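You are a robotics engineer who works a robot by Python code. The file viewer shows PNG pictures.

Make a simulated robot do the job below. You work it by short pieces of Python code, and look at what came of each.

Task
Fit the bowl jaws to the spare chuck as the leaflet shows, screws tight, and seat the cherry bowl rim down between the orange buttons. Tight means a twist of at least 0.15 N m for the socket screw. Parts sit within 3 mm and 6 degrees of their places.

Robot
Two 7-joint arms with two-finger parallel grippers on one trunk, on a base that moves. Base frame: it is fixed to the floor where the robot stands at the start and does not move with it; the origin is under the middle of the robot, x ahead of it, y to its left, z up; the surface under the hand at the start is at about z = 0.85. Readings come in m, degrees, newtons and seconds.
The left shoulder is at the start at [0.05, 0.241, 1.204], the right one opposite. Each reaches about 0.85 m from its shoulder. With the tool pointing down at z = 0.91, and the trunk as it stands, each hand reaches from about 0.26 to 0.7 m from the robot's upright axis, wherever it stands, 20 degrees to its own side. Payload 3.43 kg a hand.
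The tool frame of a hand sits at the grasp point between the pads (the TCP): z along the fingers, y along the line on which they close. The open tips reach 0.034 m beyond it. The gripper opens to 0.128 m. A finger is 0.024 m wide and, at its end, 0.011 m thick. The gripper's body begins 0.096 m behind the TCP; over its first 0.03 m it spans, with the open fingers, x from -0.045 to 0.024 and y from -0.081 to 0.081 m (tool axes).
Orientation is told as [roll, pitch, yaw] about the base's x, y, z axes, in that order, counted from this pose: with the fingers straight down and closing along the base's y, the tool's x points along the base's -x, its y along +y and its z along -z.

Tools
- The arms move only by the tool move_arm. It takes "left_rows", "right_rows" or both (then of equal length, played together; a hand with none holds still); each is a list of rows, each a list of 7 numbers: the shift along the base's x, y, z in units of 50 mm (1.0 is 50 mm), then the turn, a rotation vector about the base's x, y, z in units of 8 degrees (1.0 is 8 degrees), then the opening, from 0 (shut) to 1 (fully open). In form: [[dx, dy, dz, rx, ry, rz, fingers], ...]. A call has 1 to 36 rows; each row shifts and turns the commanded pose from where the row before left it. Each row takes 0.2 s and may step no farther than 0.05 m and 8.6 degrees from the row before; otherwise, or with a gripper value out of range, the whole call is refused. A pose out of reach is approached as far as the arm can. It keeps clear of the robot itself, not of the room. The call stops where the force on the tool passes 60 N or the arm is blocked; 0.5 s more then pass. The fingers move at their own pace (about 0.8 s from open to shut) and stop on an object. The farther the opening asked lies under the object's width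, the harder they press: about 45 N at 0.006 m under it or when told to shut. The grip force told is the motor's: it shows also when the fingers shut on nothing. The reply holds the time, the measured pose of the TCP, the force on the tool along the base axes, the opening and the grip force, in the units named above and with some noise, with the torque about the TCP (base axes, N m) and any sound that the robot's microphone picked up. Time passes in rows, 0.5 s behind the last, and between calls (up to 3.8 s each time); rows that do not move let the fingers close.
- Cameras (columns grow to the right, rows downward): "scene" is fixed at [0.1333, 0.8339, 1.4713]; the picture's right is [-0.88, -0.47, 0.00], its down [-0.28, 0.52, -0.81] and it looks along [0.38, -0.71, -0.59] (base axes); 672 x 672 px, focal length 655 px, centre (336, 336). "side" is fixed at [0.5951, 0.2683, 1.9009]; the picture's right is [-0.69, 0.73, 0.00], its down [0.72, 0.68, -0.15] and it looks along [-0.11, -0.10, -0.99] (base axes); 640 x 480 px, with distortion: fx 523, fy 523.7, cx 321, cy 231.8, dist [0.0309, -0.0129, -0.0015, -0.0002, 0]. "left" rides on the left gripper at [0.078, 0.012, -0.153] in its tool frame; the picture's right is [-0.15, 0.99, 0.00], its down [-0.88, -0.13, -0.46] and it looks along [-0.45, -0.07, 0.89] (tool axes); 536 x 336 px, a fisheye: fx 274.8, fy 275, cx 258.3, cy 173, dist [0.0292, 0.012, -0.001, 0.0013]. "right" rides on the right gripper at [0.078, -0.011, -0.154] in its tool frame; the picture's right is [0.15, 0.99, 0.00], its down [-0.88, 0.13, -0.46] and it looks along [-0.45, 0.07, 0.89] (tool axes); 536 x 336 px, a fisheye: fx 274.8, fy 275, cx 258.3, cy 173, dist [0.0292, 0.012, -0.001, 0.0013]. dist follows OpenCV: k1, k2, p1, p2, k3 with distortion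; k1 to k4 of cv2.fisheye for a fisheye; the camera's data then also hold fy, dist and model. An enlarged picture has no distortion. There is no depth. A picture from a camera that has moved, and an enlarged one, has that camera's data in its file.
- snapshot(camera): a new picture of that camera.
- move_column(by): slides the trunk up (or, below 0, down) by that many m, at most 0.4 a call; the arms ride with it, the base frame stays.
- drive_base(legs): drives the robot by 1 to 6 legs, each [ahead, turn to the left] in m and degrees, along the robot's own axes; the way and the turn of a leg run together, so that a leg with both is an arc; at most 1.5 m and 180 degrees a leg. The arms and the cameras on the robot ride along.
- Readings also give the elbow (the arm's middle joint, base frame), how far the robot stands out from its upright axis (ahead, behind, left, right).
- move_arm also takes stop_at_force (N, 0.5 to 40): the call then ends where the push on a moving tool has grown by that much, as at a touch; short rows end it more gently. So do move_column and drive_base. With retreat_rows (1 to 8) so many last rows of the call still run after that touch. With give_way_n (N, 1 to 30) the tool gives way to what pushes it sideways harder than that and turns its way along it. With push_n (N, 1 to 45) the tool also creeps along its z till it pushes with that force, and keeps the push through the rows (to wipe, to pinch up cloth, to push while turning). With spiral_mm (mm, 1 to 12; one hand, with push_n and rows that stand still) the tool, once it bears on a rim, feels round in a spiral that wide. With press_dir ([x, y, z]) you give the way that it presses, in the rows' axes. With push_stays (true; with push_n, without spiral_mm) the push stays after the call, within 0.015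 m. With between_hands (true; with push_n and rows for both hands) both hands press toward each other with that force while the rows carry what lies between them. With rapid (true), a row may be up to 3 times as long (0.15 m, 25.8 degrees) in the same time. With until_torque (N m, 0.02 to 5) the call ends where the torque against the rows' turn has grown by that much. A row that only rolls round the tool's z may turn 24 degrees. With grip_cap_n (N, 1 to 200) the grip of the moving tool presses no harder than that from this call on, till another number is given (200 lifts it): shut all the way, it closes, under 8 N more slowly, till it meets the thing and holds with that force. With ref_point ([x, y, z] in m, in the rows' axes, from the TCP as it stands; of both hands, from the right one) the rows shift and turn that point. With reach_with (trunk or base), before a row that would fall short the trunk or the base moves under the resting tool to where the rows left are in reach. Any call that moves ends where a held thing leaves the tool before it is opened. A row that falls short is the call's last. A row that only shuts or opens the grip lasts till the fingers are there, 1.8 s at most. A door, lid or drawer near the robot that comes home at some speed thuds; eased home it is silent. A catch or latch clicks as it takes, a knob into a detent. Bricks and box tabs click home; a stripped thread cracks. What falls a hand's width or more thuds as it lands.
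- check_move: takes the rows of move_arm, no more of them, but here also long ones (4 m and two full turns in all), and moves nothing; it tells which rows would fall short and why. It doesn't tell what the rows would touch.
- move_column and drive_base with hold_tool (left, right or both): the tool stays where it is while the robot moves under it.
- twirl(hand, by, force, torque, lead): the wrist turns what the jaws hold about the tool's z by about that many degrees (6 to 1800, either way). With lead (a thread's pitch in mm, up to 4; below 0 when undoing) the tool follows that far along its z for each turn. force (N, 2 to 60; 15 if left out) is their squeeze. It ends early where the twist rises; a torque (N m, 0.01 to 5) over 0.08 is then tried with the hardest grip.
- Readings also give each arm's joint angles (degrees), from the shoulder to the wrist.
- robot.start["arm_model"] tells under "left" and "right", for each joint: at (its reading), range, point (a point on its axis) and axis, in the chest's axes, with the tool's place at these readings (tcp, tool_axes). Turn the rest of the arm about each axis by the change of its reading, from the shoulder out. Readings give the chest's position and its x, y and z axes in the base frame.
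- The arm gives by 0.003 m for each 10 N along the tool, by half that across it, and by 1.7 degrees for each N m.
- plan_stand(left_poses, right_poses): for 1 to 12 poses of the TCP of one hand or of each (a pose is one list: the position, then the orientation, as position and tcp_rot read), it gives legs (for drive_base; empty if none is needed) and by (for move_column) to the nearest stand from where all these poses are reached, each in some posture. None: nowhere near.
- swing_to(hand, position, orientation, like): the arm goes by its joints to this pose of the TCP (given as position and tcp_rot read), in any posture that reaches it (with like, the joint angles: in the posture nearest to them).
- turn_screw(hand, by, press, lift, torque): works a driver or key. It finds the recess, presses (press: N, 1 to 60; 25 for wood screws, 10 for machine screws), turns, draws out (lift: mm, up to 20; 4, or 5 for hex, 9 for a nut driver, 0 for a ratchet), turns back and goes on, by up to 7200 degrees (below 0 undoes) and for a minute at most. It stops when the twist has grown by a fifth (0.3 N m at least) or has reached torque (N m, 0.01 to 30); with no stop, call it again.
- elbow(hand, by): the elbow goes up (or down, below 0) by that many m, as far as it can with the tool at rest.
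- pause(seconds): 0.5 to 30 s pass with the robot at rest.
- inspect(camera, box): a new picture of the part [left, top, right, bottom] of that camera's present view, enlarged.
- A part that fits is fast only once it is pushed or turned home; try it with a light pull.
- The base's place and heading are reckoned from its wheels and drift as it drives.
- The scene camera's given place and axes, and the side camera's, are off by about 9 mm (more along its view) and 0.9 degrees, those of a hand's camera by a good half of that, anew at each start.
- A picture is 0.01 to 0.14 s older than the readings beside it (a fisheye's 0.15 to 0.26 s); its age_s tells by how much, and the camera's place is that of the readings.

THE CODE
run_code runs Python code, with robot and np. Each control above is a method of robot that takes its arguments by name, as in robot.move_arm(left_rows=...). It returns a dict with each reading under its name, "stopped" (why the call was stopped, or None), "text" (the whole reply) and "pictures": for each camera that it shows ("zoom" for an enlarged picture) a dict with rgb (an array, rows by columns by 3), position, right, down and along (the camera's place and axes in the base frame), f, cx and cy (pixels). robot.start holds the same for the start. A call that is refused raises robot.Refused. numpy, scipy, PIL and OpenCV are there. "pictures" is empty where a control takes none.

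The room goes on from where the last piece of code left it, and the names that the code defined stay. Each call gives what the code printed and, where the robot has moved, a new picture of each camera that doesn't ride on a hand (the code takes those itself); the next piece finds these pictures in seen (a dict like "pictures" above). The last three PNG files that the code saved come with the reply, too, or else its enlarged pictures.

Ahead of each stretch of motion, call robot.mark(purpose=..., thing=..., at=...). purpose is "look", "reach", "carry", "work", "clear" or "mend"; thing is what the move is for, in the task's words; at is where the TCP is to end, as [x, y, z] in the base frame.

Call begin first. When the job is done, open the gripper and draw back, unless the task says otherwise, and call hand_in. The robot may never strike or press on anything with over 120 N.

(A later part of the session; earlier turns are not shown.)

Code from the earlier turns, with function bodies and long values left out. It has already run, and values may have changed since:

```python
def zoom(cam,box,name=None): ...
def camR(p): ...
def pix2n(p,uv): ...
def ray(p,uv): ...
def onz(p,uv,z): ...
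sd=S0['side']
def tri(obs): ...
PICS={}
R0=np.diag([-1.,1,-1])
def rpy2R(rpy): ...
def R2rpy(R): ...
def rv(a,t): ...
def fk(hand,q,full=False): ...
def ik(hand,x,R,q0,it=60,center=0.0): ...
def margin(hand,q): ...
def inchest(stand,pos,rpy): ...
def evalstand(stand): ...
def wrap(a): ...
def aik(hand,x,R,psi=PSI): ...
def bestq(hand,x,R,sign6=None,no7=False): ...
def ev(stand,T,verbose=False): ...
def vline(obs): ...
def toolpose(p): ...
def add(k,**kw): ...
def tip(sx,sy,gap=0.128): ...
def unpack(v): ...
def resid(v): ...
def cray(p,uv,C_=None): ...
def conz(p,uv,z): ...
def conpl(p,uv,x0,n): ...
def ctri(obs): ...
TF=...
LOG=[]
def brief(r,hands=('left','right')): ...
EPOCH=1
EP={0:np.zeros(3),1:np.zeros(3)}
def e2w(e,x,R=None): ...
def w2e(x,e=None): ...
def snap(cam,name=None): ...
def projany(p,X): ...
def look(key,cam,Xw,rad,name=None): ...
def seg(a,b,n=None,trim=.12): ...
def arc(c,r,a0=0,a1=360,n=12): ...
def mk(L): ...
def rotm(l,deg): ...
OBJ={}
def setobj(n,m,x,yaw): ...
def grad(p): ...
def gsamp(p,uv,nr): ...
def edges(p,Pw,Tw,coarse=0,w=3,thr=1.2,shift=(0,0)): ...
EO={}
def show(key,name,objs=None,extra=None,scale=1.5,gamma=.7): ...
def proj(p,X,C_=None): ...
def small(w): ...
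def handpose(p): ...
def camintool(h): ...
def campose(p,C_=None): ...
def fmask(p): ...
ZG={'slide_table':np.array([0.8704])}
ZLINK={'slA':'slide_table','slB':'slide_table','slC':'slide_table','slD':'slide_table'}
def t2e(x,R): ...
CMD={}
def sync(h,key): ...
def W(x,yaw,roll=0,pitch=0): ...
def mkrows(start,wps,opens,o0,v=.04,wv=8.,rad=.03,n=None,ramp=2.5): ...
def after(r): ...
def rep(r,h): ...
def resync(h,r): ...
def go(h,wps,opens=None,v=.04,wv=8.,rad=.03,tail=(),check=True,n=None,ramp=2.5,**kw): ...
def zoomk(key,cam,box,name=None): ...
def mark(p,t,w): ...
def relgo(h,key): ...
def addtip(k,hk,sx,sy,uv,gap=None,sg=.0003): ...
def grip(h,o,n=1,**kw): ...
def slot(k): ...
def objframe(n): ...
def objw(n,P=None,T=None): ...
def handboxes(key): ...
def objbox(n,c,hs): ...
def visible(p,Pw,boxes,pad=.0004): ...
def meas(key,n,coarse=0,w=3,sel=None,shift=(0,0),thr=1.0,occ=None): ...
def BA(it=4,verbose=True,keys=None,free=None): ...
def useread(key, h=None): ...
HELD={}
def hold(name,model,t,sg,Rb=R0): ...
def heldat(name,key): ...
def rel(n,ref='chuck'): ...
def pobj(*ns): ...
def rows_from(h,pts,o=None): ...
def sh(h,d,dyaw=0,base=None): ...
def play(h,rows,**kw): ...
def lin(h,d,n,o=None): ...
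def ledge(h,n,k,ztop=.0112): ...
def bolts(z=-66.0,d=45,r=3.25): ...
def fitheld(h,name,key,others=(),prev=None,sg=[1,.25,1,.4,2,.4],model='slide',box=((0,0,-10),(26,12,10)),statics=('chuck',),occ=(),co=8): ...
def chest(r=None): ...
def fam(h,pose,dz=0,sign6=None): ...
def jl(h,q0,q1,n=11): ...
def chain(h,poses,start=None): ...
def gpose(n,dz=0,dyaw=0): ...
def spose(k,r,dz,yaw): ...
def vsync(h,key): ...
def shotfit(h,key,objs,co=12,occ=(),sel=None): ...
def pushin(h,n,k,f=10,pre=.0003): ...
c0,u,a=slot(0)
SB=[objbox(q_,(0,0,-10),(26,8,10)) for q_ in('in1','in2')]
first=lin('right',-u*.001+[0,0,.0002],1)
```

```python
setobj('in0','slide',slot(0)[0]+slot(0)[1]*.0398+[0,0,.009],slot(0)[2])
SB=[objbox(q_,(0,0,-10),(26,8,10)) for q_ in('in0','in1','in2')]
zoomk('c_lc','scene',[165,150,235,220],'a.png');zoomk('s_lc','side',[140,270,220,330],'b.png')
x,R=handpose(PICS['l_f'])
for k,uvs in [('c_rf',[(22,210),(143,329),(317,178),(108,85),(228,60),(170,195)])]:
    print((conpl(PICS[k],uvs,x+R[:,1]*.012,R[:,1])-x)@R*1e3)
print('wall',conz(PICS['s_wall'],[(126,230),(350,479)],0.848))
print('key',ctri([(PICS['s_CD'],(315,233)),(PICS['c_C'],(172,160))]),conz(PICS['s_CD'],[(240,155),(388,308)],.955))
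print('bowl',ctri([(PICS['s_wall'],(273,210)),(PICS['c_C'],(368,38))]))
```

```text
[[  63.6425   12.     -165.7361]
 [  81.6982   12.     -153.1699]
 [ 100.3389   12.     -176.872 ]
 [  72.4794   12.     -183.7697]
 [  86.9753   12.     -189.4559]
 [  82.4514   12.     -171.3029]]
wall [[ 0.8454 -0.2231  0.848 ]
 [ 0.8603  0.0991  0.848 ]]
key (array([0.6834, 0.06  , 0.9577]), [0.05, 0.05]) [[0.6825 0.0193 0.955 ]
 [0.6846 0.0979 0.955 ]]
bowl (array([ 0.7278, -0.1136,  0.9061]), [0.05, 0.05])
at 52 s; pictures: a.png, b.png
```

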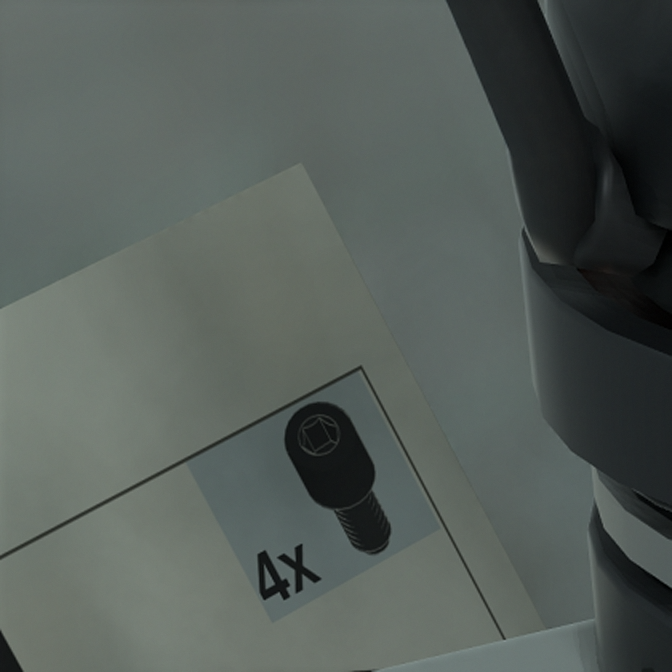

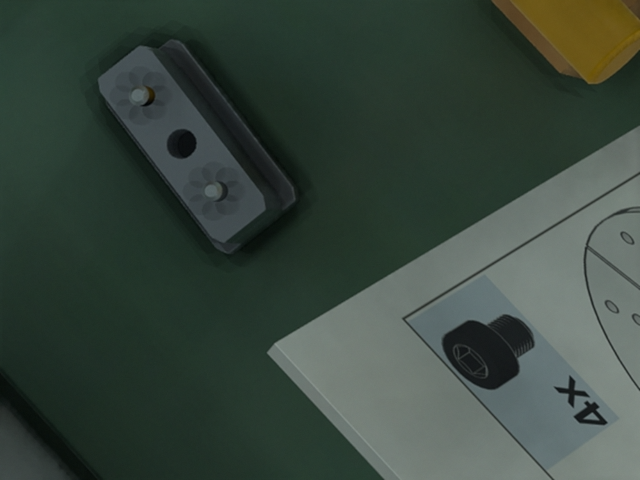

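```python
LT,e=ctri([(PICS['c_lc'],(302,163)),(PICS['s_lc'],(274,344))]);print('leaf top',LT,e)
LB,e=ctri([(PICS['c_ch'],(117,95)),(PICS['s_CD'],(627,218))]);print('leaf bottom',LB,e)
def boxpts(c,hs,n=5):
    g=[np.linspace(-h_,h_,max(2,int(2*h_/.008)+1)) for h_ in hs];P=np.stack(np.meshgrid(*g),-1).reshape(-1,3)
    return P[(np.abs(np.abs(P)-hs)<1e-9).any(1)]+c
def cylpts(r,z0,z1):
    a=np.arange(24)*np.pi/12;return np.vstack([np.c_[r*np.cos(a),r*np.sin(a),np.full(24,z)] for z in np.arange(z0,z1,.01)])
def handpts(h,gap):
    s=1 if h=='left' else -1
    return {'fing':np.vstack([boxpts([0,k*(gap/2+.0085),-.031],np.array([.0125,.0085,.065])) for k in(-1,1)]),'body':boxpts([0,0,-.123],np.array([.026,.065,.027])),
     'mod':boxpts([-.036,0,-.13],np.array([.011,.018,.035])),'cam':boxpts([.083,s*.012,-.175],np.array([.021,.017,.024])),'wrist':cylpts(.047,-.29,-.15)}
ey=np.array([np.sin(np.radians(2.5)),np.cos(np.radians(2.5)),0]);el=(LT-LB);Ll=np.linalg.norm(el);el/=Ll;en=np.cross(ey,el)
def sdbox(P,c,A,hs):
    q=np.abs((P-c)@A)-hs;return np.linalg.norm(np.maximum(q,0),axis=1)+np.minimum(q.max(1),0)
ENV={'leaf':lambda P:sdbox(P,(LT+LB)/2+ey*.21+en*.002*np.sign(en[0]),np.c_[ey,el,en],np.array([.21,Ll/2,.002])),
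'wall':lambda P:(.8454+(P[:,1]+.2231)*.0462)-P[:,0]-.001,
'key':lambda P:np.minimum(sdbox(P,np.array([.6835,.059,.9577]),np.eye(3),np.array([.009,.041,.009])),sdbox(P,np.array([.6835,.059,.87]),np.eye(3),np.array([.025,.025,.025]))),
'bowl':lambda P:np.maximum(np.hypot(P[:,0]-.7278,P[:,1]+.1136)-.072,P[:,2]-.907)}
def clear(h,poses,gap,held=None):
    HP=handpts(h,gap)
    if held is not None:HP['held']=held
    best={}
    for a,b in zip(poses[:-1],poses[1:]):
        for t in np.linspace(0,1,8):
            q=a*(1-t)+b*t;x=e2w(EPOCH,q[:3]);R=rv([0,0,1],EP[EPOCH][2])@rpy2R(q[3:])
            for k,P in HP.items():
                Pw=P@R.T+x
                for en_,f in ENV.items():
                    d=f(Pw).min()
                    if d<best.get(en_,(9,))[0]:best[en_]=(d,k)
    return {k:(round(float(v[0])*1e3,1),v[1]) for k,v in best.items()}
def dpose(lean,tilt,off=0,dz=0):
    # lean: about the closing axis, wrist to -y ; tilt: wrist away from the wall
    a=OBJ['slD'][1];yaw=np.degrees(a[3])-180;Rt=rpy2R([0,0,yaw])@rv([0,1,0],np.radians(lean))@rv([1,0,0],np.radians(tilt))
    ud=np.array([np.cos(a[3]),np.sin(a[3]),0]);tipc=a[:3]-[0,0,.0062-.012*abs(np.sin(np.radians(lean)))]-ud*off+[0,0,dz]
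    x=tipc-Rt[:,2]*.034;e=R2rpy(Rt);return W(x,e[2],e[0],e[1])
for lean in(0,5,-5):
  for tilt in(0,2,-2):
    g=dpose(lean,tilt,.004);print(lean,tilt,g.round(3),clear('right',[g,dpose(lean,tilt,.004,.02)],.036))
```

```text
leaf top [0.7528 0.1177 1.1128] [0.04, 0.04]
leaf bottom [0.6022 0.1239 0.853 ] [0.07, 0.07]
0 0 [  0.782   0.02    0.895   0.      0.    -97.101] {'leaf': (9.7, 'cam'), 'wall': (6.2, 'body'), 'key': (34.6, 'body'), 'bowl': (50.8, 'fing')}
0 2 [  0.784   0.02    0.895  -2.      0.    -97.101] {'leaf': (17.8, 'cam'), 'wall': (-0.2, 'body'), 'key': (39.4, 'body'), 'bowl': (50.8, 'fing')}
0 -2 [  0.781   0.02    0.895   2.      0.    -97.101] {'leaf': (2.1, 'cam'), 'wall': (10.7, 'body'), 'key': (29.8, 'body'), 'bowl': (50.7, 'fing')}
5 0 [  0.782   0.017   0.896   0.      5.    -97.101] {'leaf': (16.3, 'cam'), 'wall': (7.1, 'body'), 'key': (35.1, 'body'), 'bowl': (43.2, 'fing')}
5 2 [  0.783   0.017   0.896  -2.      5.    -97.101] {'leaf': (21.5, 'cam'), 'wall': (1.1, 'body'), 'key': (39.8, 'body'), 'bowl': (43.8, 'fing')}
5 -2 [  0.781   0.017   0.896   2.      5.    -97.101] {'leaf': (13.1, 'cam'), 'wall': (11.6, 'body'), 'key': (30.3, 'body'), 'bowl': (43.1, 'fing')}
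-5 0 [  0.783   0.023   0.896   0.     -5.    -97.101] {'leaf': (10.2, 'cam'), 'wall': (4.9, 'body'), 'key': (36.2, 'body'), 'bowl': (50.8, 'fing')}
-5 2 [  0.784   0.023   0.896  -2.     -5.    -97.101] {'leaf': (17.9, 'cam'), 'wall': (-1.5, 'body'), 'key': (40.7, 'fing'), 'bowl': (50.9, 'fing')}
-5 -2 [  0.782   0.023   0.896   2.     -5.    -97.101] {'leaf': (3.7, 'cam'), 'wall': (9.8, 'body'), 'key': (31.5, 'body'), 'bowl': (50.7, 'fing')}
at 52 s; pictures: none, as the robot has not moved
```

```python
mark('clear','jaw slide',sh('right',[0,0,.03]))
r=grip('right',.28)
vsync('right','rC7')
gD=lambda dz:dpose(6,-2,.003,dz)
w1=sh('right',[0,0,.04]);w1[3:5]=0
w2=W([.585,.03,1.025],-45);w3=W([.735,-.05,1.02],-97,2,6);w4=gD(.05);w4[1]-=.012
P=[w1,w2,w3,w4,gD(.02)]
print(clear('right',[CMD['right']]+P+[gD(0)],.036))
chain('right',P+[gD(0)])
```

```text
t 52.6 stop=None | err mm [-1.   0.5  0.7] deg [-0.3  0.1  0.7] F [-0.5, 0.3, 0.9] T [0.02, -0.02, 0.0] gap 0.0356 grip 0.1
   pos [0.5151, 0.2196, 0.9617] q [96.9, 0.3, -86.5, 84.9, -84.2, 94.4, -79.9] chest z 1.1351 {'left_mean force': [0.07, -0.06, -0.09], 'right_mean force': [1.55, 0.53, 0.35], "right joints allow a turn about the tool's z of": [270.0, -90.0]}
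vision hand - CMD (mm,deg) [ 1.33 -0.03  0.18] [-0.01 -0.32  0.02]
{'leaf': (15.8, 'cam'), 'wall': (11.2, 'body'), 'key': (23.1, 'fing'), 'bowl': (24.0, 'fing')}
6 every row is in reach
at 53 s; pictures: scene, side
```

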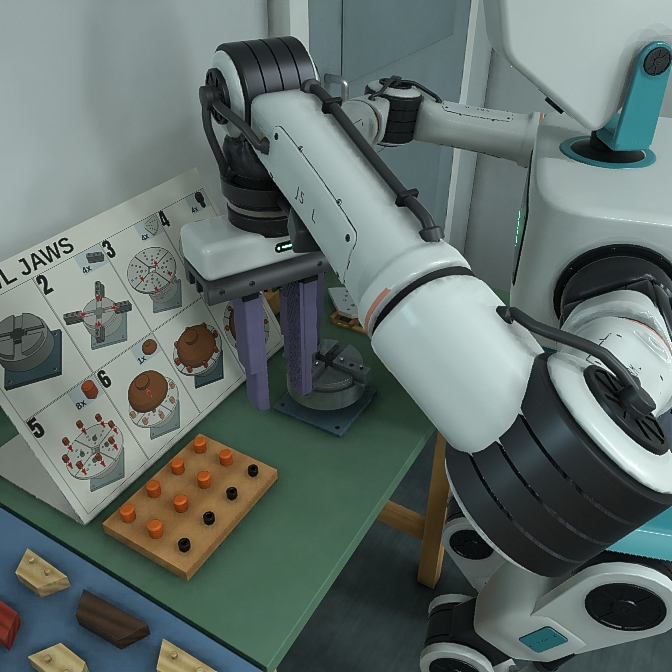

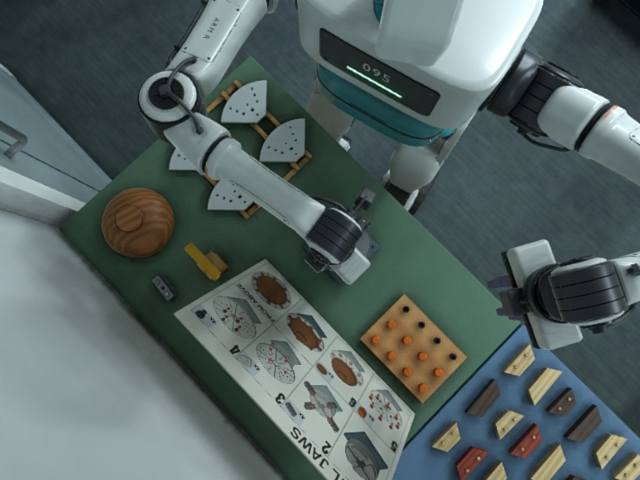

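```python
pre=gD(.028);pre[:2]+=[-.006,-.006]
mark('reach','jaw slide',gD(0))
r=go('right',[w1,w2,w3,pre],.28,v=.033,rad=.04,tail=[.28,.28])
look('rD3','right',OBJ['slD'][1][:3],.045);shotfit('right','rD3',['slD'],co=20);relgo('right','rD3');show('rD3','a.png')
zoomk('sD3','side',[60,200,240,335],'b.png');zoomk('cD3','scene',[150,100,330,280],'c.png')
```

```text
t 57.0 stop=None | err mm [-1.1  1.6  0.3] deg [0.3 0.  0.4] F [-0.5, -0.1, 0.0] T [-0.05, 0.02, -0.01] gap 0.0356 grip 0.2
   pos [0.7738, 0.013, 0.9246] q [91.8, 26.9, -88.5, 61.7, -88.1, 86.6, -35.1] chest z 1.1351 {'left_mean force': [0.1, 0.11, -0.1], 'right_mean force': [0.02, 0.32, -0.29], "right joints allow a turn about the tool's z of": [210.0, -130.0]}
[(50, 50)] {'slD': 0.2}
slD in tool [ 7.87  5.67 57.86] yaw 179.65
vision hand - CMD (mm,deg) [-1.52 -0.41 -0.39] [ 0.26 -0.05  0.35]
at 57 s; pictures: scene, side, a.png, b.png, c.png
```

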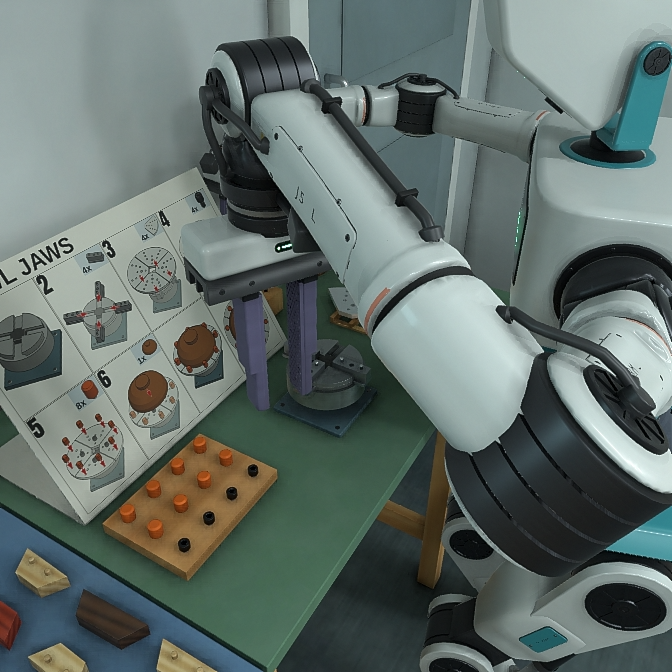

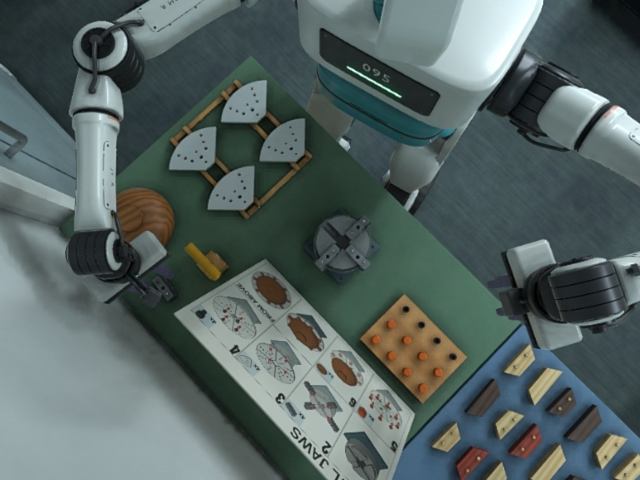

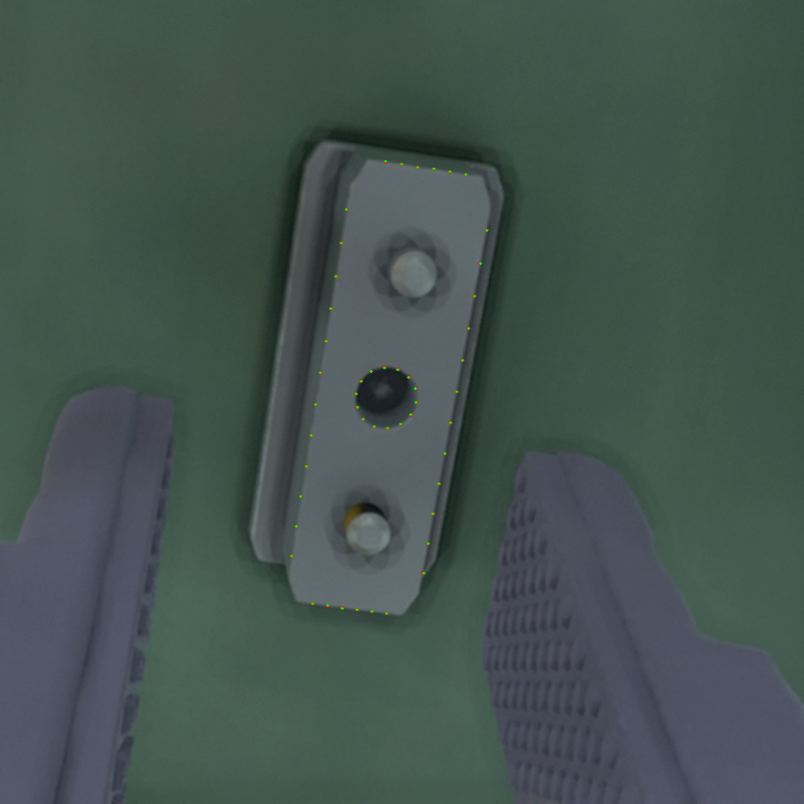

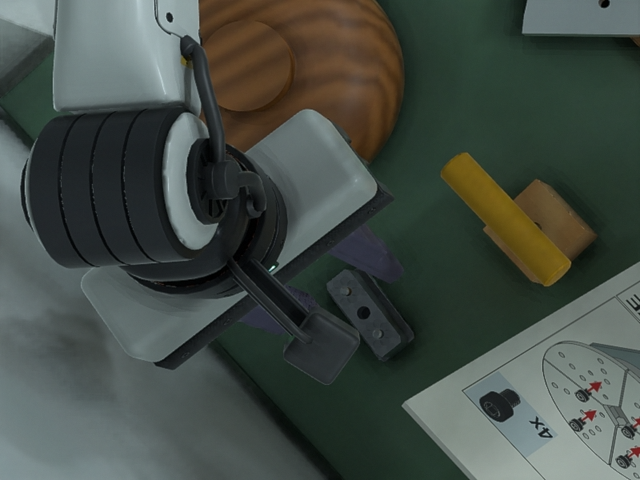

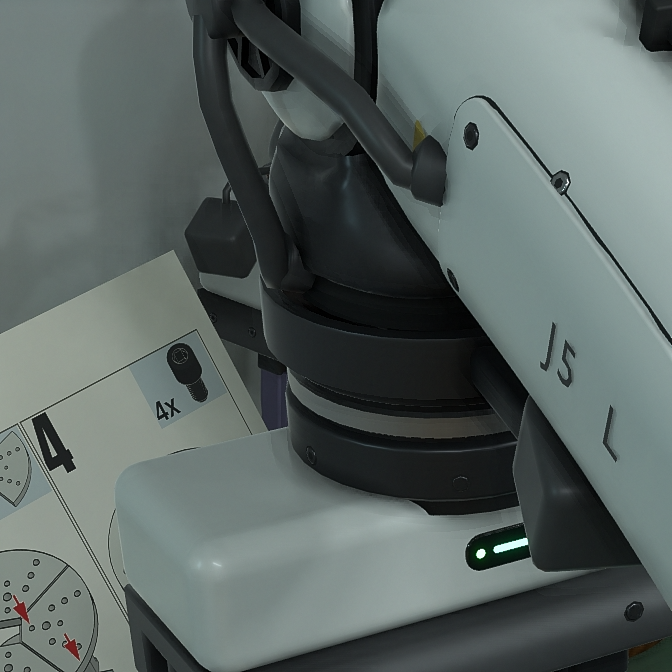

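```python
look('s_p1','side',[.395,-.118,.869],.072);look('s_p3','side',[.54,-.122,.869],.072);look('s_p4','side',[.545,-.008,.869],.072);look('s3_ch','side',slot(0)[0],.072)
zoomk('s_key','side',[170,230,250,290])
vsync('right','rD3')
m_=gD(.012)
r=go('right',[m_,gD(.0003)],.28,v=.006,rad=.006,ramp=1.2,tail=[.28],stop_at_force=8)
look('rD4','right',OBJ['slD'][1][:3],.04);shotfit('right','rD4',['slD']);relgo('right','rD4');show('rD4','a.png')
x,R=handpose(PICS['rD4']);print('tip corners below top',[(OBJ['slD'][1][2]-(x+R@[a_*.012,0,.034])[2])*1e3 for a_ in(-1,1)])
```

```text
vision hand - CMD (mm,deg) [-1.52 -0.41 -0.39] [ 0.26 -0.05  0.35]
t 58.7 stop=None | err mm [ 1.5  1.5 -0.9] deg [ 0.3 -0.1 -0.1] F [0.8, -0.5, -0.4] T [-0.02, 0.0, -0.04] gap 0.0356 grip 0.1
   pos [0.7824, 0.0189, 0.8957] q [89.2, 24.7, -89.2, 58.0, -89.1, 84.0, -36.3] chest z 1.1351 {"right joints allow a turn about the tool's z of": [210.0, -130.0]}
[(50, 50)] {'slD': 0.39}
slD in tool [ 3.35 -0.11 31.11] yaw -179.86
vision hand - CMD (mm,deg) [0.1  0.02 1.44] [ 0.18 -0.12 -0.14]
tip corners below top [np.float64(4.441186419669507), np.float64(1.9823620638247386)]
at 59 s; pictures: scene, side, a.png
```

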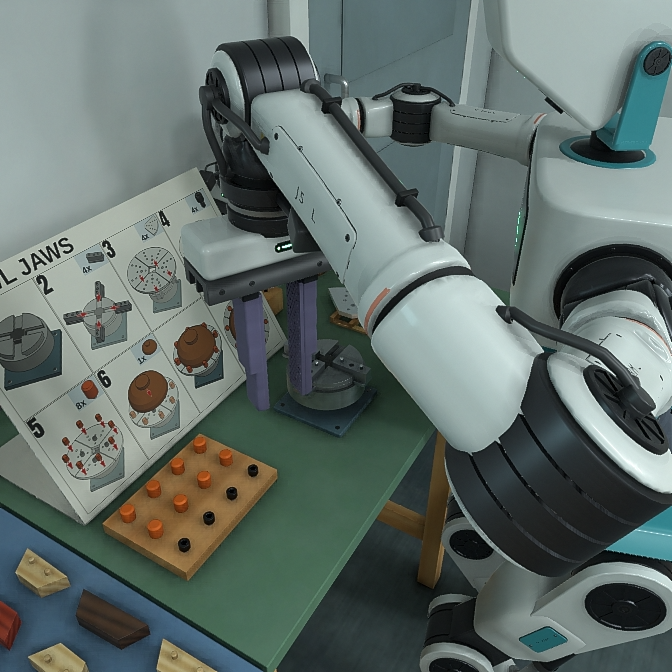

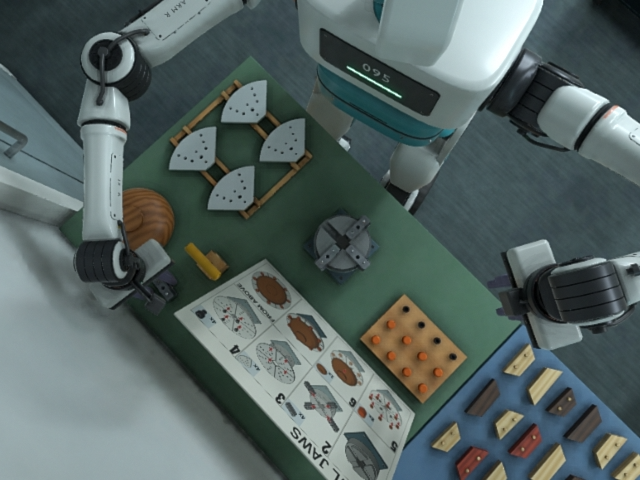

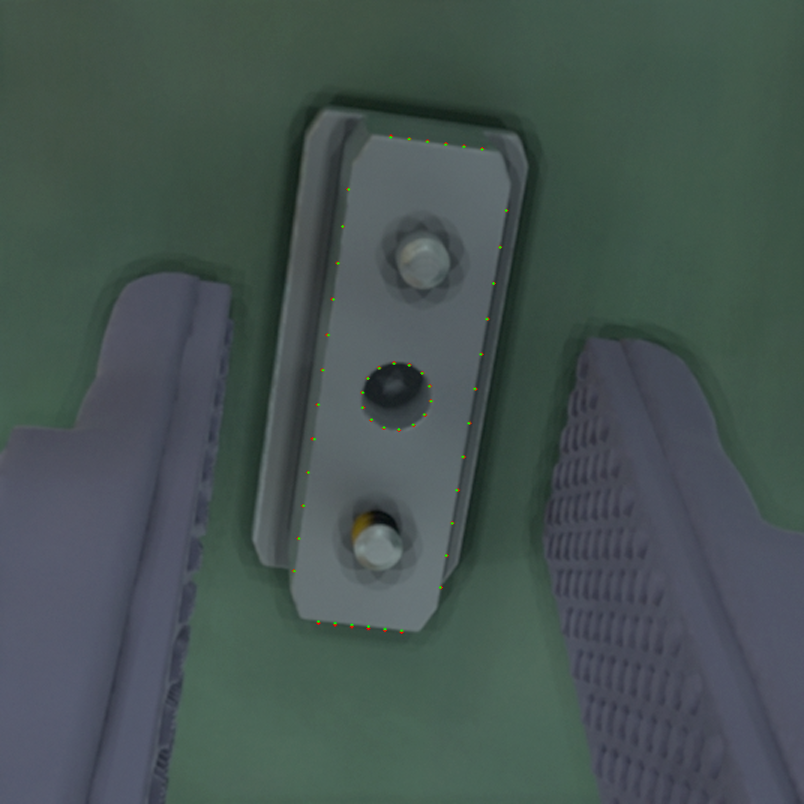

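```python
r=robot.pause(seconds=.5);after(r);rep(r,'right')
look('rD5','right',OBJ['slD'][1][:3],.04);shotfit('right','rD5',['slD']);relgo('right','rD5')
x,R=handpose(PICS['rD5']);print('tip corners below top',[(OBJ['slD'][1][2]-(x+R@[a_*.012,0,.034])[2])*1e3 for a_ in(-1,1)])
print(toolpose(PICS['rD4'])[0],toolpose(PICS['rD5'])[0],toolpose(PICS['rD3'])[0])
def fkread(h,r):
    c,Rc=chest(r);x,R=fk(h,r[h+'_joint angles']);return c+Rc@x
for r_ in LOG[-6:]:print(r_['right_position'],fkread('right',r_))
```

```text
t 59.2 stop=None | err mm [ 1.5  1.4 -0.5] deg [ 0.3 -0.1 -0.1] F [0.0, 0.5, -0.6] T [0.0, 0.0, -0.01] gap 0.0356 grip 0.0
   pos [0.7824, 0.0188, 0.8961] q [89.2, 24.8, -89.2, 58.0, -89.1, 84.0, -36.3] chest z 1.1351 {'left_mean force': [-0.02, 0.15, 0.2], 'right_mean force': [-0.06, -0.2, 0.1]}
[(50, 50)] {'slD': 0.25}
slD in tool [ 3.79 -0.29 29.52] yaw -179.85
vision hand - CMD (mm,deg) [ 0.3  -0.3  -0.19] [ 0.19 -0.08 -0.15]
tip corners below top [np.float64(6.069898678236152), np.float64(3.5931803538974405)]
[0.7808 0.0178 0.8961] [0.7808 0.0177 0.8965] [0.7723 0.0117 0.9224]
[0.5387, 0.2194, 0.9617] [0.5385 0.2184 0.9614]
[0.5162, 0.2194, 0.9622] [0.5168 0.2189 0.9617]
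[0.5151, 0.2196, 0.9617] [0.5151 0.2193 0.9613]
[0.7738, 0.013, 0.9246] [0.7731 0.0121 0.9248]
[0.7824, 0.0189, 0.8957] [0.7805 0.0179 0.8964]
[0.7824, 0.0188, 0.8961] [0.7807 0.017  0.8965]
at 59 s; pictures: scene, side, 244_zoom.png
```

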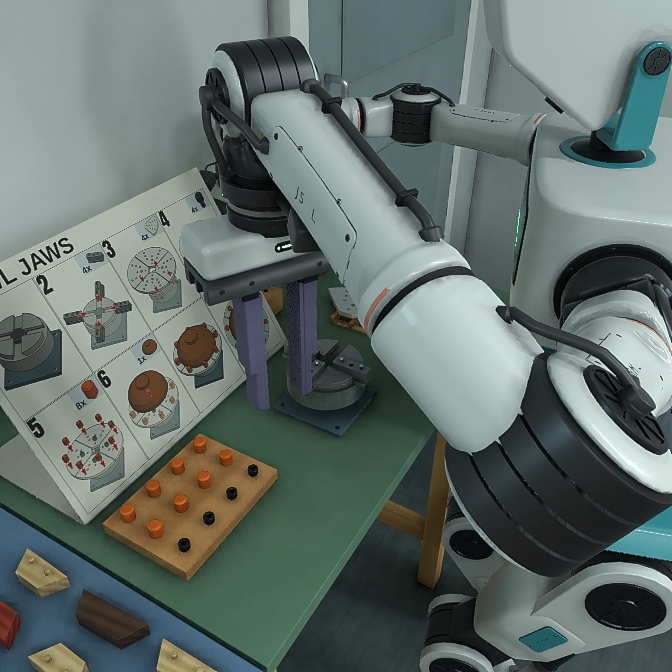

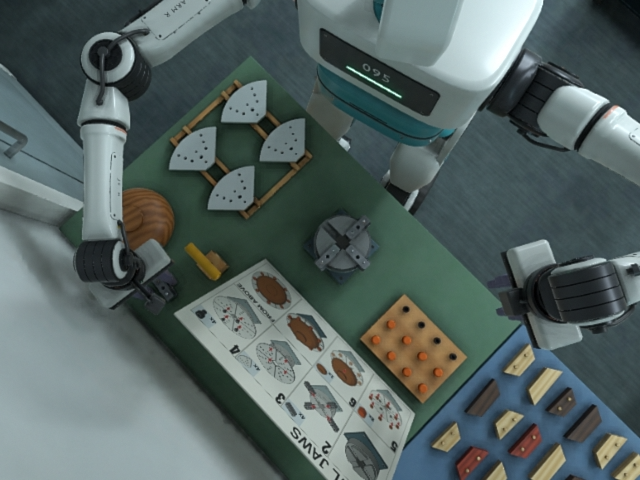

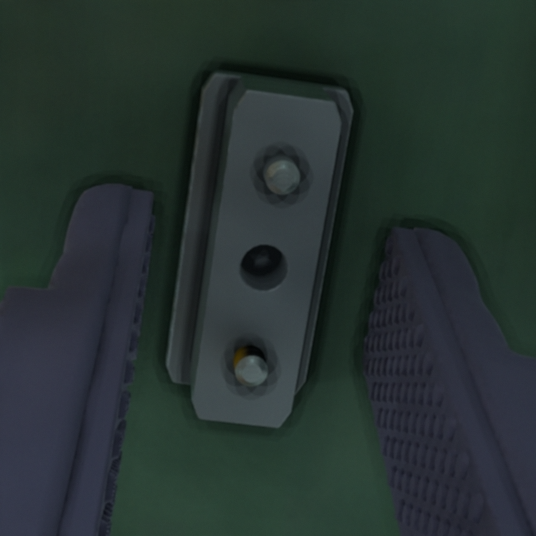

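```python
for kk in [kk for kk in EO if kk[0]=='rD4']:del EO[kk]
r=grip('right',0.);assert 0.011<r['right_finger_gap']<0.02
vsync('right','rD5')
x,R=handpose(PICS['rD5']);xo,Ro=objframe('slD');tD=R.T@(xo-x);tD[1]=0
Rb=rv([0,1,0],np.radians(-6))@R0
def hpose(x_obj,R_obj,t,Rb,yaw0):
    R=R_obj@Rb.T;x=x_obj-R@t;e=R2rpy(R);return W(x,yaw0+wrap(e[2]-yaw0),e[0],e[1])
c0,u,a=slot(3)
Rs=rv([0,0,1],np.radians(a))
tgt=hpose(c0+u*.083+[0,0,.0091+.0045],Rs,tD,Rb,-92);print(tgt,tD)
p1=sh('right',[-.004,-.006,.03]);p2=W([.74,-.045,1.015],-97,2,6);p3=W([.56,.0,1.02],-93,0,6);p4=tgt.copy();p4[:3]+=[.004,-.03,.008]
held=boxpts([.004,0,.038],np.array([.027,.012,.012]))
print(clear('right',[CMD['right'],p1,p2,p3,p4,tgt],.016,held))
mark('carry','jaw slide',hpose(c0+u*.04+[0,0,.0091],Rs,tD,Rb,-92))
r=go('right',[p1,p2,p3,p4,tgt],0.,v=.033,rad=.04)
def settle(h,s=.5):
    r=robot.pause(seconds=s);after(r);rep(r,h);return r
r=settle('right')
look('rD6','right',c0+u*.05+[0,0,.005],.065);look('cD6','scene',c0+u*.06,.055);useread('rD6')
HELD['hD']=('slide',np.r_[tD,0,0,0],Rb)
n=fitheld('right','hD6','rD6',[],'hD',occ=SB,sg=[1,.3,1,.5,1,.4],statics=('chuck','in0','in2'))
show('rD6','a.png');show('cD6','b.png',[n,'chuck'])
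```

```text
t 60.0 stop=None | err mm [0.2 1.5 0.2] deg [ 0.3 -0.1 -0.1] F [0.8, 0.2, 0.9] T [-0.02, 0.0, 0.03] gap 0.0158 grip 44.8
   pos [0.7811, 0.0189, 0.8968] q [89.3, 24.8, -89.2, 58.0, -89.1, 84.0, -36.3] chest z 1.1351 {'left_mean force': [-0.16, 0.02, 0.13], 'right_mean force': [-0.1, 0.1, 0.03], "right joints allow a turn about the tool's z of": [210.0, -130.0]}
vision hand - CMD (mm,deg) [ 0.3  -0.3  -0.19] [ 0.19 -0.08 -0.15]
[  0.4757   0.1305   0.9655   0.       6.     -91.9279] [0.0038 0.     0.0295]
{'leaf': (18.0, 'cam'), 'wall': (11.4, 'body'), 'key': (9.8, 'held'), 'bowl': (12.8, 'held')}
t 63.8 stop=None | err mm [-0.9  1.7  1.5] deg [-0.3 -0.1  0. ] F [-0.1, 0.5, -1.1] T [0.0, 0.02, -0.02] gap 0.0158 grip 44.5
   pos [0.4748, 0.1322, 0.967] q [99.3, 19.9, -86.3, 113.6, -81.0, 87.1, 19.4] chest z 1.135 {"right joints allow a turn about the tool's z of": [210.0, -190.0]}
t 64.3 stop=None | err mm [-1.1  1.6  1.3] deg [-0.3  0.   0.1] F [0.1, 0.6, -1.3] T [0.01, -0.03, 0.01] gap 0.0158 grip 45.4
   pos [0.4746, 0.1321, 0.9668] q [99.3, 19.9, -86.3, 113.7, -81.0, 87.1, 19.4] chest z 1.135 {'left_mean force': [0.03, 0.18, -0.13], 'right_mean force': [-0.35, 0.26, -1.6]}
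[(33, 33), (57, 70), (42, 43), (42, 43)] {('rD6', 'hD6@rD6'): 0.29, ('rD6', 'chuck'): 0.46, ('rD6', 'in0'): 0.35, ('rD6', 'in2'): 0.38}
held [ 4.02 -0.07 29.48  0.    0.3  -0.12] in chuck [array([ -0.13, -81.79,  15.02]), array([ -0.19,   0.35, -89.66])]
vision hand - CMD (mm,deg) [0.1  0.96 1.34] [-0.2   0.04  0.21]
at 64 s; pictures: scene, side, a.png, b.png
```

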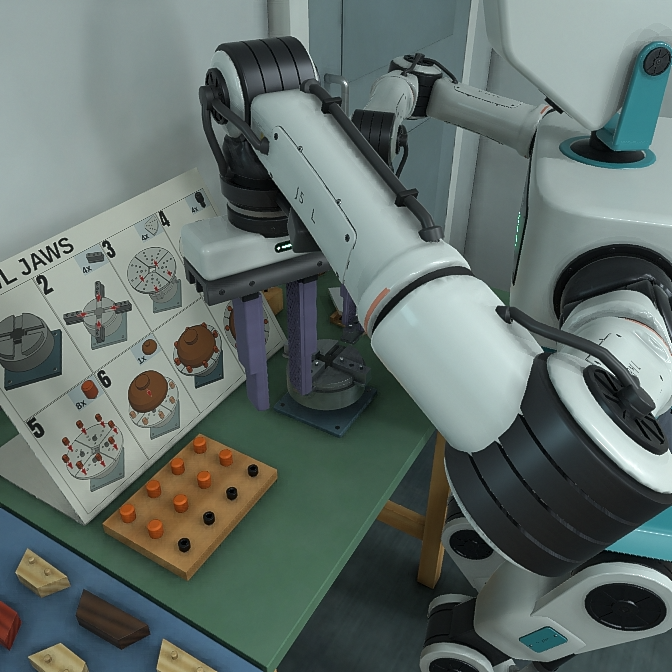

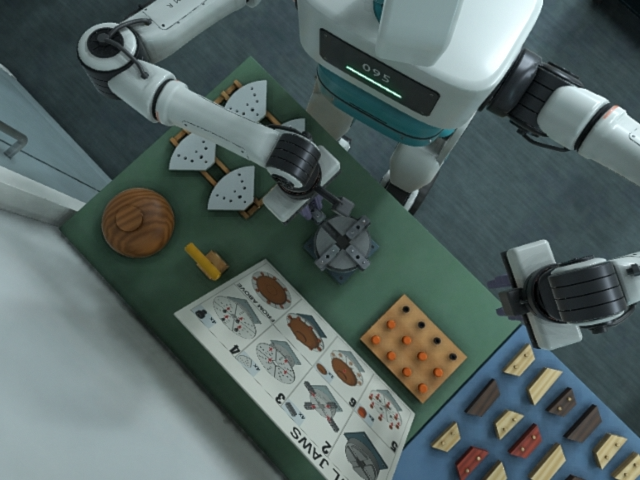

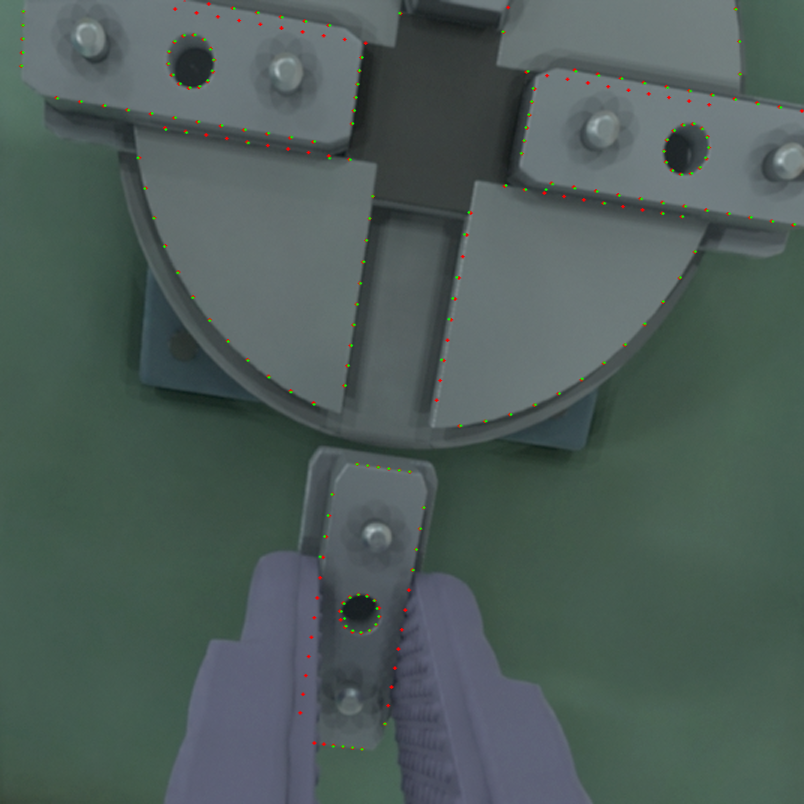

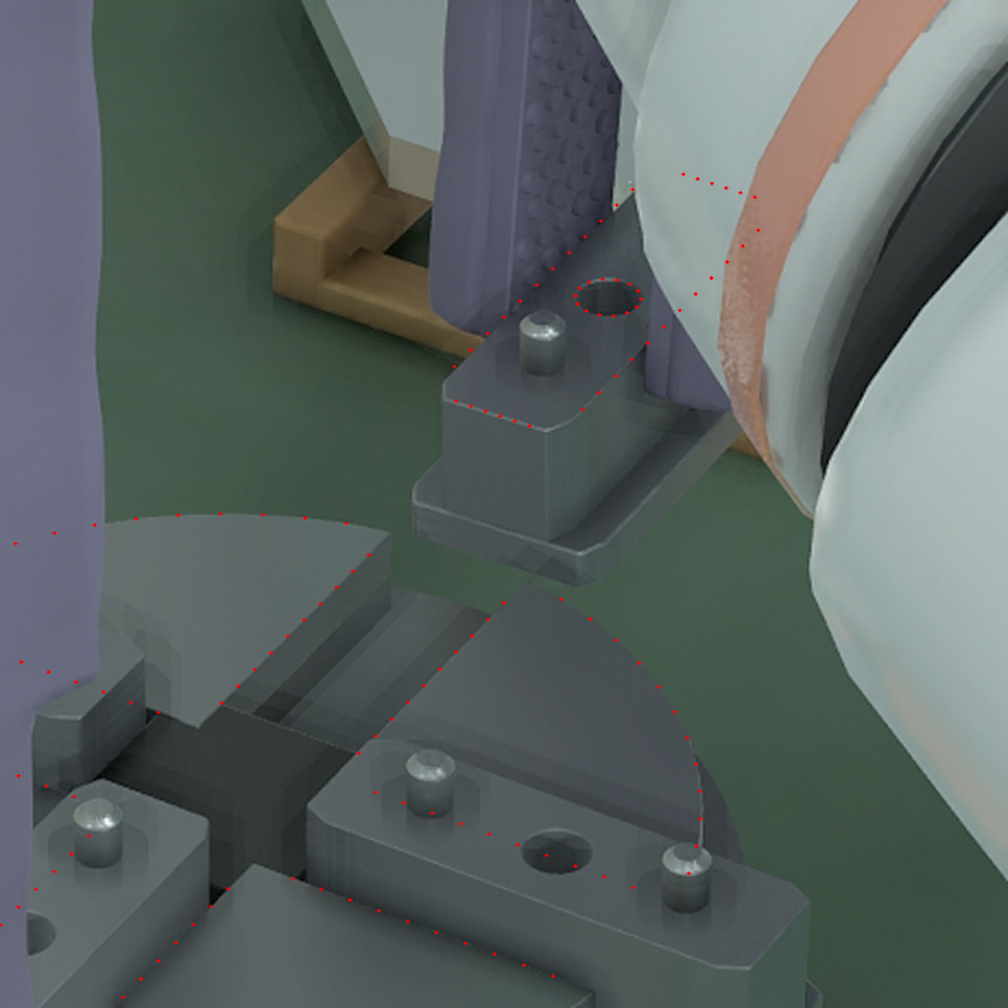

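```python
vsync('right','rD6')
mark('work','jaw slide',hpose(c0+u*.04+[0,0,.0091],Rs,tD,Rb,-92))
r=pushin('right',n,3,pre=.0004)
look('rD7','right',c0+u*.015+[0,0,.005],.06);useread('rD7')
n=fitheld('right','hD7','rD7',[],'hD6',occ=SB,sg=[1,.3,1,.5,1,.4]);show('rD7','a.png')
```

```text
vision hand - CMD (mm,deg) [0.1  0.96 1.34] [-0.2   0.04  0.21]
lat -0.1297931298072594 r0 81.79039743856242 dz -6.315830307710586 dyaw -0.34431624945443673
t 68.3 stop=None | err mm [-0.7 -1.6  0.9] deg [-0.1 -0.2 -0. ] F [-1.1, -3.9, 0.8] T [-0.05, 0.01, 0.02] gap 0.0158 grip 44.8
   pos [0.4768, 0.174, 0.9614] q [98.7, 12.1, -87.3, 105.7, -82.5, 86.6, 19.4] chest z 1.135 {"right joints allow a turn about the tool's z of": [200.0, -190.0]}
[(31, 33), (62, 66)] {('rD7', 'hD7@rD7'): 0.48, ('rD7', 'chuck'): 0.84}
held [ 4.06 -0.05 29.47  0.01  0.37 -0.16] in chuck [array([  0.29, -39.31,   8.67]), array([ -0.09,   0.24, -89.94])]
vision hand - CMD (mm,deg) [ 0.13 -1.56 -0.02] [-0.1  -0.13  0.03]
at 68 s; pictures: scene, side, a.png
```

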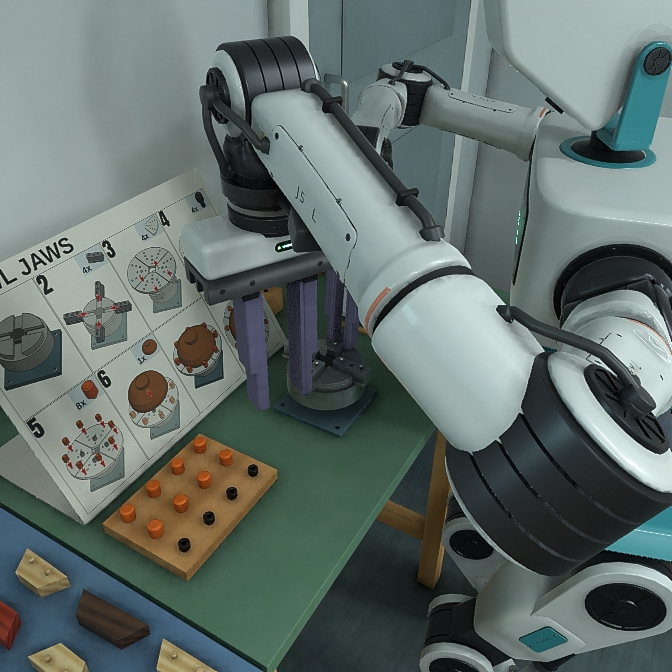

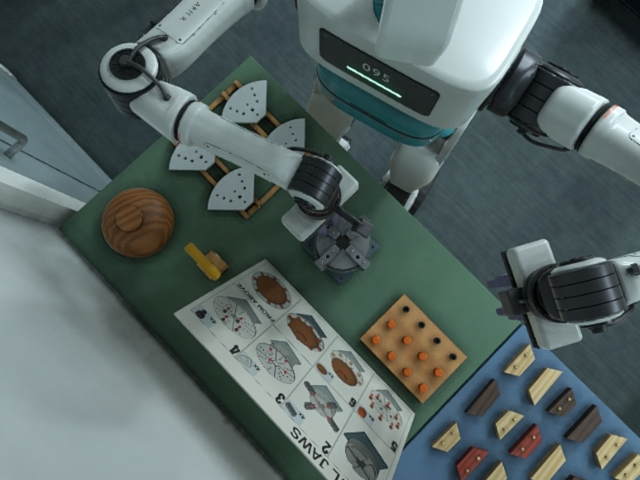

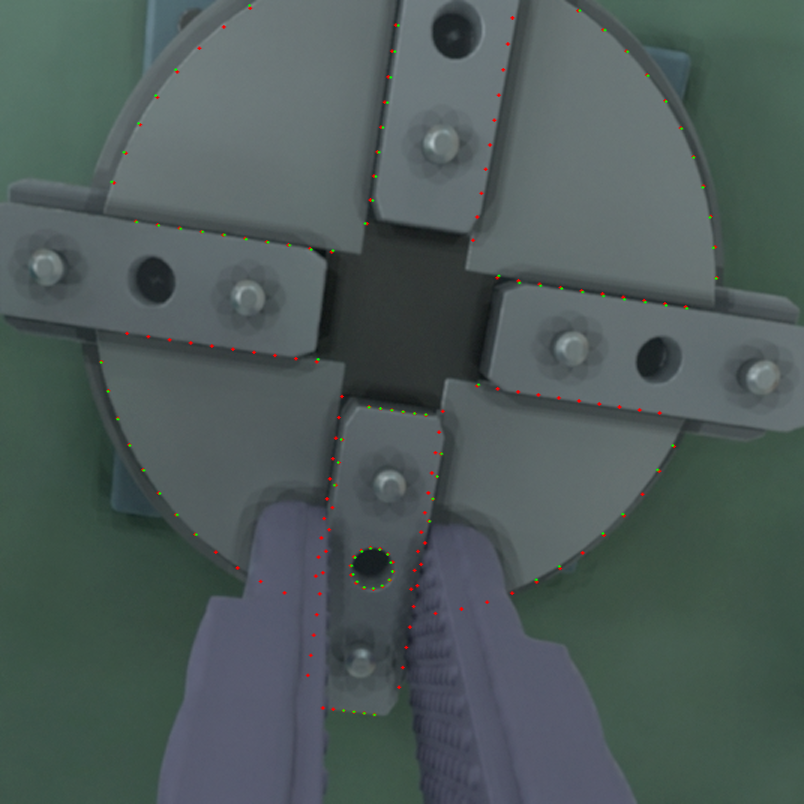

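```python
for kk in [kk for kk in EO if kk[0] in('rD7','rC7','rC6','rC5','lA8','lA9','lA7','lA6')]:del EO[kk]
setobj('in3','slide',slot(3)[0]+slot(3)[1]*.0398+[0,0,.009],slot(3)[2])
SB=[objbox('in%d'%k,(0,0,-10),(26,8,10)) for k in range(4)]
zp=OBJ['pl2'][1][2];ZG['plate']=np.array([zp])
for nme,key,uv in [('pl1','s_p1',(155+340/3.556,70+105/3.556)),('pl3','s_p3',(155+202/3.556,70+231/3.556)),('pl4','s_p4',(155+305/3.556,70+337/3.556))]:
    setobj(nme,'plate',conz(dict(sd,cam='side'),[uv],zp)[0],-92.1);ZLINK[nme]='plate'
    for it in range(3):
        o=meas(key,nme,8 if it==0 else 0);BA(3,False,keys=[key],free=[OBJ[nme][1]])
    print(nme,o);pobj(nme)
ZLINK['pl2']='plate'
for k in (0,1,2):meas('s3_ch','in%d'%k,3)
print(meas('r_pl','pl4',4),meas('r_pl','pl3',4,occ=[]),meas('r_pl','pl1',4))
BA(4);pobj('pl1','pl2','pl3','pl4');print([np.round(np.r_[rel('in%d'%k)],2) for k in range(3)])
show('s_p4','a.png');show('s_p1','b.png')
x,R=objframe('pl2')
print('thick',(conpl(PICS['c_lf'],[(491,311),(490,333),(578,337),(577,359),(465,340),(566,385)],x-R[:,0]*.026,R[:,0])-x)@R*1e3)
print('rails',(conz(PICS['r1_p2'],[(612/1.5,390/1.5),(714/1.5,437/1.5),(697/1.5,475/1.5),(600/1.5,575/1.5),(655/1.5,602/1.5),(641/1.5,641/1.5),(300/1.5,238/1.5),(283/1.5,275/1.5),(245/1.5,410/1.5),(240/1.5,457/1.5)],x[2]-.008)-x)@R*1e3)
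def ppose(xo,yaw_o,yaw,dz=0):
    u=np.array([np.cos(np.radians(yaw_o)),np.sin(np.radians(yaw_o)),0]);return xo+u*.013+[0,0,.028+dz],yaw
T2=[]
for nme,yw in(('pl1',-2),('pl2',-2),('pl3',-182),('pl4',-2)):
    for dz in(0,.04):T2.append(('right',nme,ppose(OBJ[nme][1][:3],-92,yw,dz)[0],yw))
for k,yw in((1,-182),(0,-92),(3,-2),(2,-92)):
    c0,u,a=slot(k);T2.append(('right','k%d'%k,ppose(c0+u*.04+[0,0,.017],a,yw,.02)[0],yw))
T2+=[t for t in TF if t[1][:2] in('bo','ke','ks','bt','sc','b-','b+')]
for back in(.07,.09,.11):
  for zc in(1.135,1.17,1.215):
    st=(.1357-back*.973,.0533-back*.23,13.2,zc);print(back,zc,[(t[1],int(m)) for t,m in zip(T2,ev(st,T2)) if m<16])
```

```text
pl1 (20, 129, array([0., 0.]))
pl1 [ 391.18 -128.06  867.65] [  0.     0.   -91.51]
pl3 (26, 107, array([0., 0.]))
pl3 [ 497.34 -133.19  867.65] [  0.     0.   -91.97]
pl4 (21, 90, array([0., 0.]))
pl4 [502.03 -42.87 867.65] [  0.     0.   -93.16]
(44, 129, array([ 2., -3.])) (43, 125, array([ 1., -1.])) (21, 107, array([3., 4.]))
scene [-0.26 -4.28 -5.84] [ 0.356 -0.12  -0.636] sd [1.29 0.65 0.88]
side [-0.87 -2.7  -4.2 ] [-0.439  0.126 -0.422] sd [1.25 1.21 0.77]
left [ 3.01  4.91 -4.04] [-0.348  0.138  0.417] sd [0.36 0.39 0.41]
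right [-5.63  2.67  4.66] [-0.224 -0.208 -0.032] sd [0.26 0.28 0.32]
EP {0: array([0., 0., 0.]), 1: array([ 0.97, -2.94, -0.05])} SC {'chuck': 0.0018, 'slide': 0.0004, 'plate': 0.0023, 'screw': 0.0, 'bolts': -0.0}
bad {('s_p1', 'pl1'): 1.15, ('s_p3', 'pl3'): 1.22, ('s_p4', 'pl4'): 1.02, ('r_pl', 'pl4'): 1.41, ('r_pl', 'pl3'): 1.22, ('r_pl', 'pl1'): 1.93}
pl1 [ 393.23 -127.22  867.16] [  0.    0.  -91.8]
pl2 [405.24   5.14 867.08] [  0.     0.   -92.06]
pl3 [ 498.6  -132.69  867.05] [  0.     0.   -91.66]
pl4 [502.86 -42.15 867.02] [  0.     0.   -93.31]
[array([39.74, -0.19,  8.99,  0.  ,  0.  ,  0.05]), array([ 0.18, 39.68,  8.74,  0.  ,  0.  , 89.92]), array([-39.71,   0.2 ,   9.02,   0.  ,   0.  , 179.95])]
thick [[-26.      12.5445  -0.2839]
 [-26.      12.2112  -7.4007]
 [-26.     -12.4537   0.6798]
 [-26.     -12.8793  -6.3595]
 [-26.      19.1281 -12.3586]
 [-26.     -10.662  -15.8135]]
rails [[-16.5704 -21.9308  -8.    ]
 [-39.7299 -22.3918  -8.    ]
 [-39.2089 -14.1662  -8.    ]
 [-27.2323  12.8381  -8.    ]
 [-40.4105  13.1098  -8.    ]
 [-40.5683  21.9277  -8.    ]
 [ 51.6851 -21.9708  -8.    ]
 [ 53.0193 -14.2792  -8.    ]
 [ 53.4097  12.8621  -8.    ]
 [ 51.9333  22.0069  -8.    ]]
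0.07 1.135 [('pl1', 0), ('pl1', 0), ('pl2', 13), ('pl2', 14), ('k1', 8), ('ks+y', 8), ('ks+x', 15)]
0.07 1.17 [('pl1', 0), ('pl1', 0), ('pl2', 14), ('pl2', 13), ('k1', 8), ('ks+y', 9)]
0.07 1.215 [('pl1', 2), ('pl1', 0), ('pl2', 14), ('k1', 9), ('ks+y', 11)]
0.09 1.135 [('pl1', 3), ('pl1', 4), ('k1', 5), ('k0', 15), ('keyup', 6), ('ks+y', 5), ('ks+x', 12)]
0.09 1.17 [('pl1', 4), ('pl1', 3), ('k1', 6), ('ks+y', 7), ('ks+x', 14)]
0.09 1.215 [('pl1', 6), ('pl1', 4), ('k1', 7), ('ks+y', 9)]
0.11 1.135 [('pl1', 8), ('pl1', 8), ('k1', 2), ('k0', 12), ('bowl', 6), ('bowlup', -3), ('key', -3), ('keyup', -99), ('ks+y', 1), ('ks+x', 8), ('ks-x', 15), ('btnup', 4)]
0.11 1.17 [('pl1', 8), ('pl1', 8), ('k1', 3), ('k0', 13), ('bowl', 7), ('bowlup', 3), ('key', 1), ('keyup', -99), ('ks+y', 4), ('ks+x', 11)]
0.11 1.215 [('pl1', 10), ('pl1', 8), ('k1', 4), ('k0', 13), ('bowl', 5), ('bowlup', 7), ('key', 2), ('keyup', -1), ('ks+y', 6), ('ks+x', 13), ('btn', 3)]
at 68 s; pictures: a.png, b.png
```

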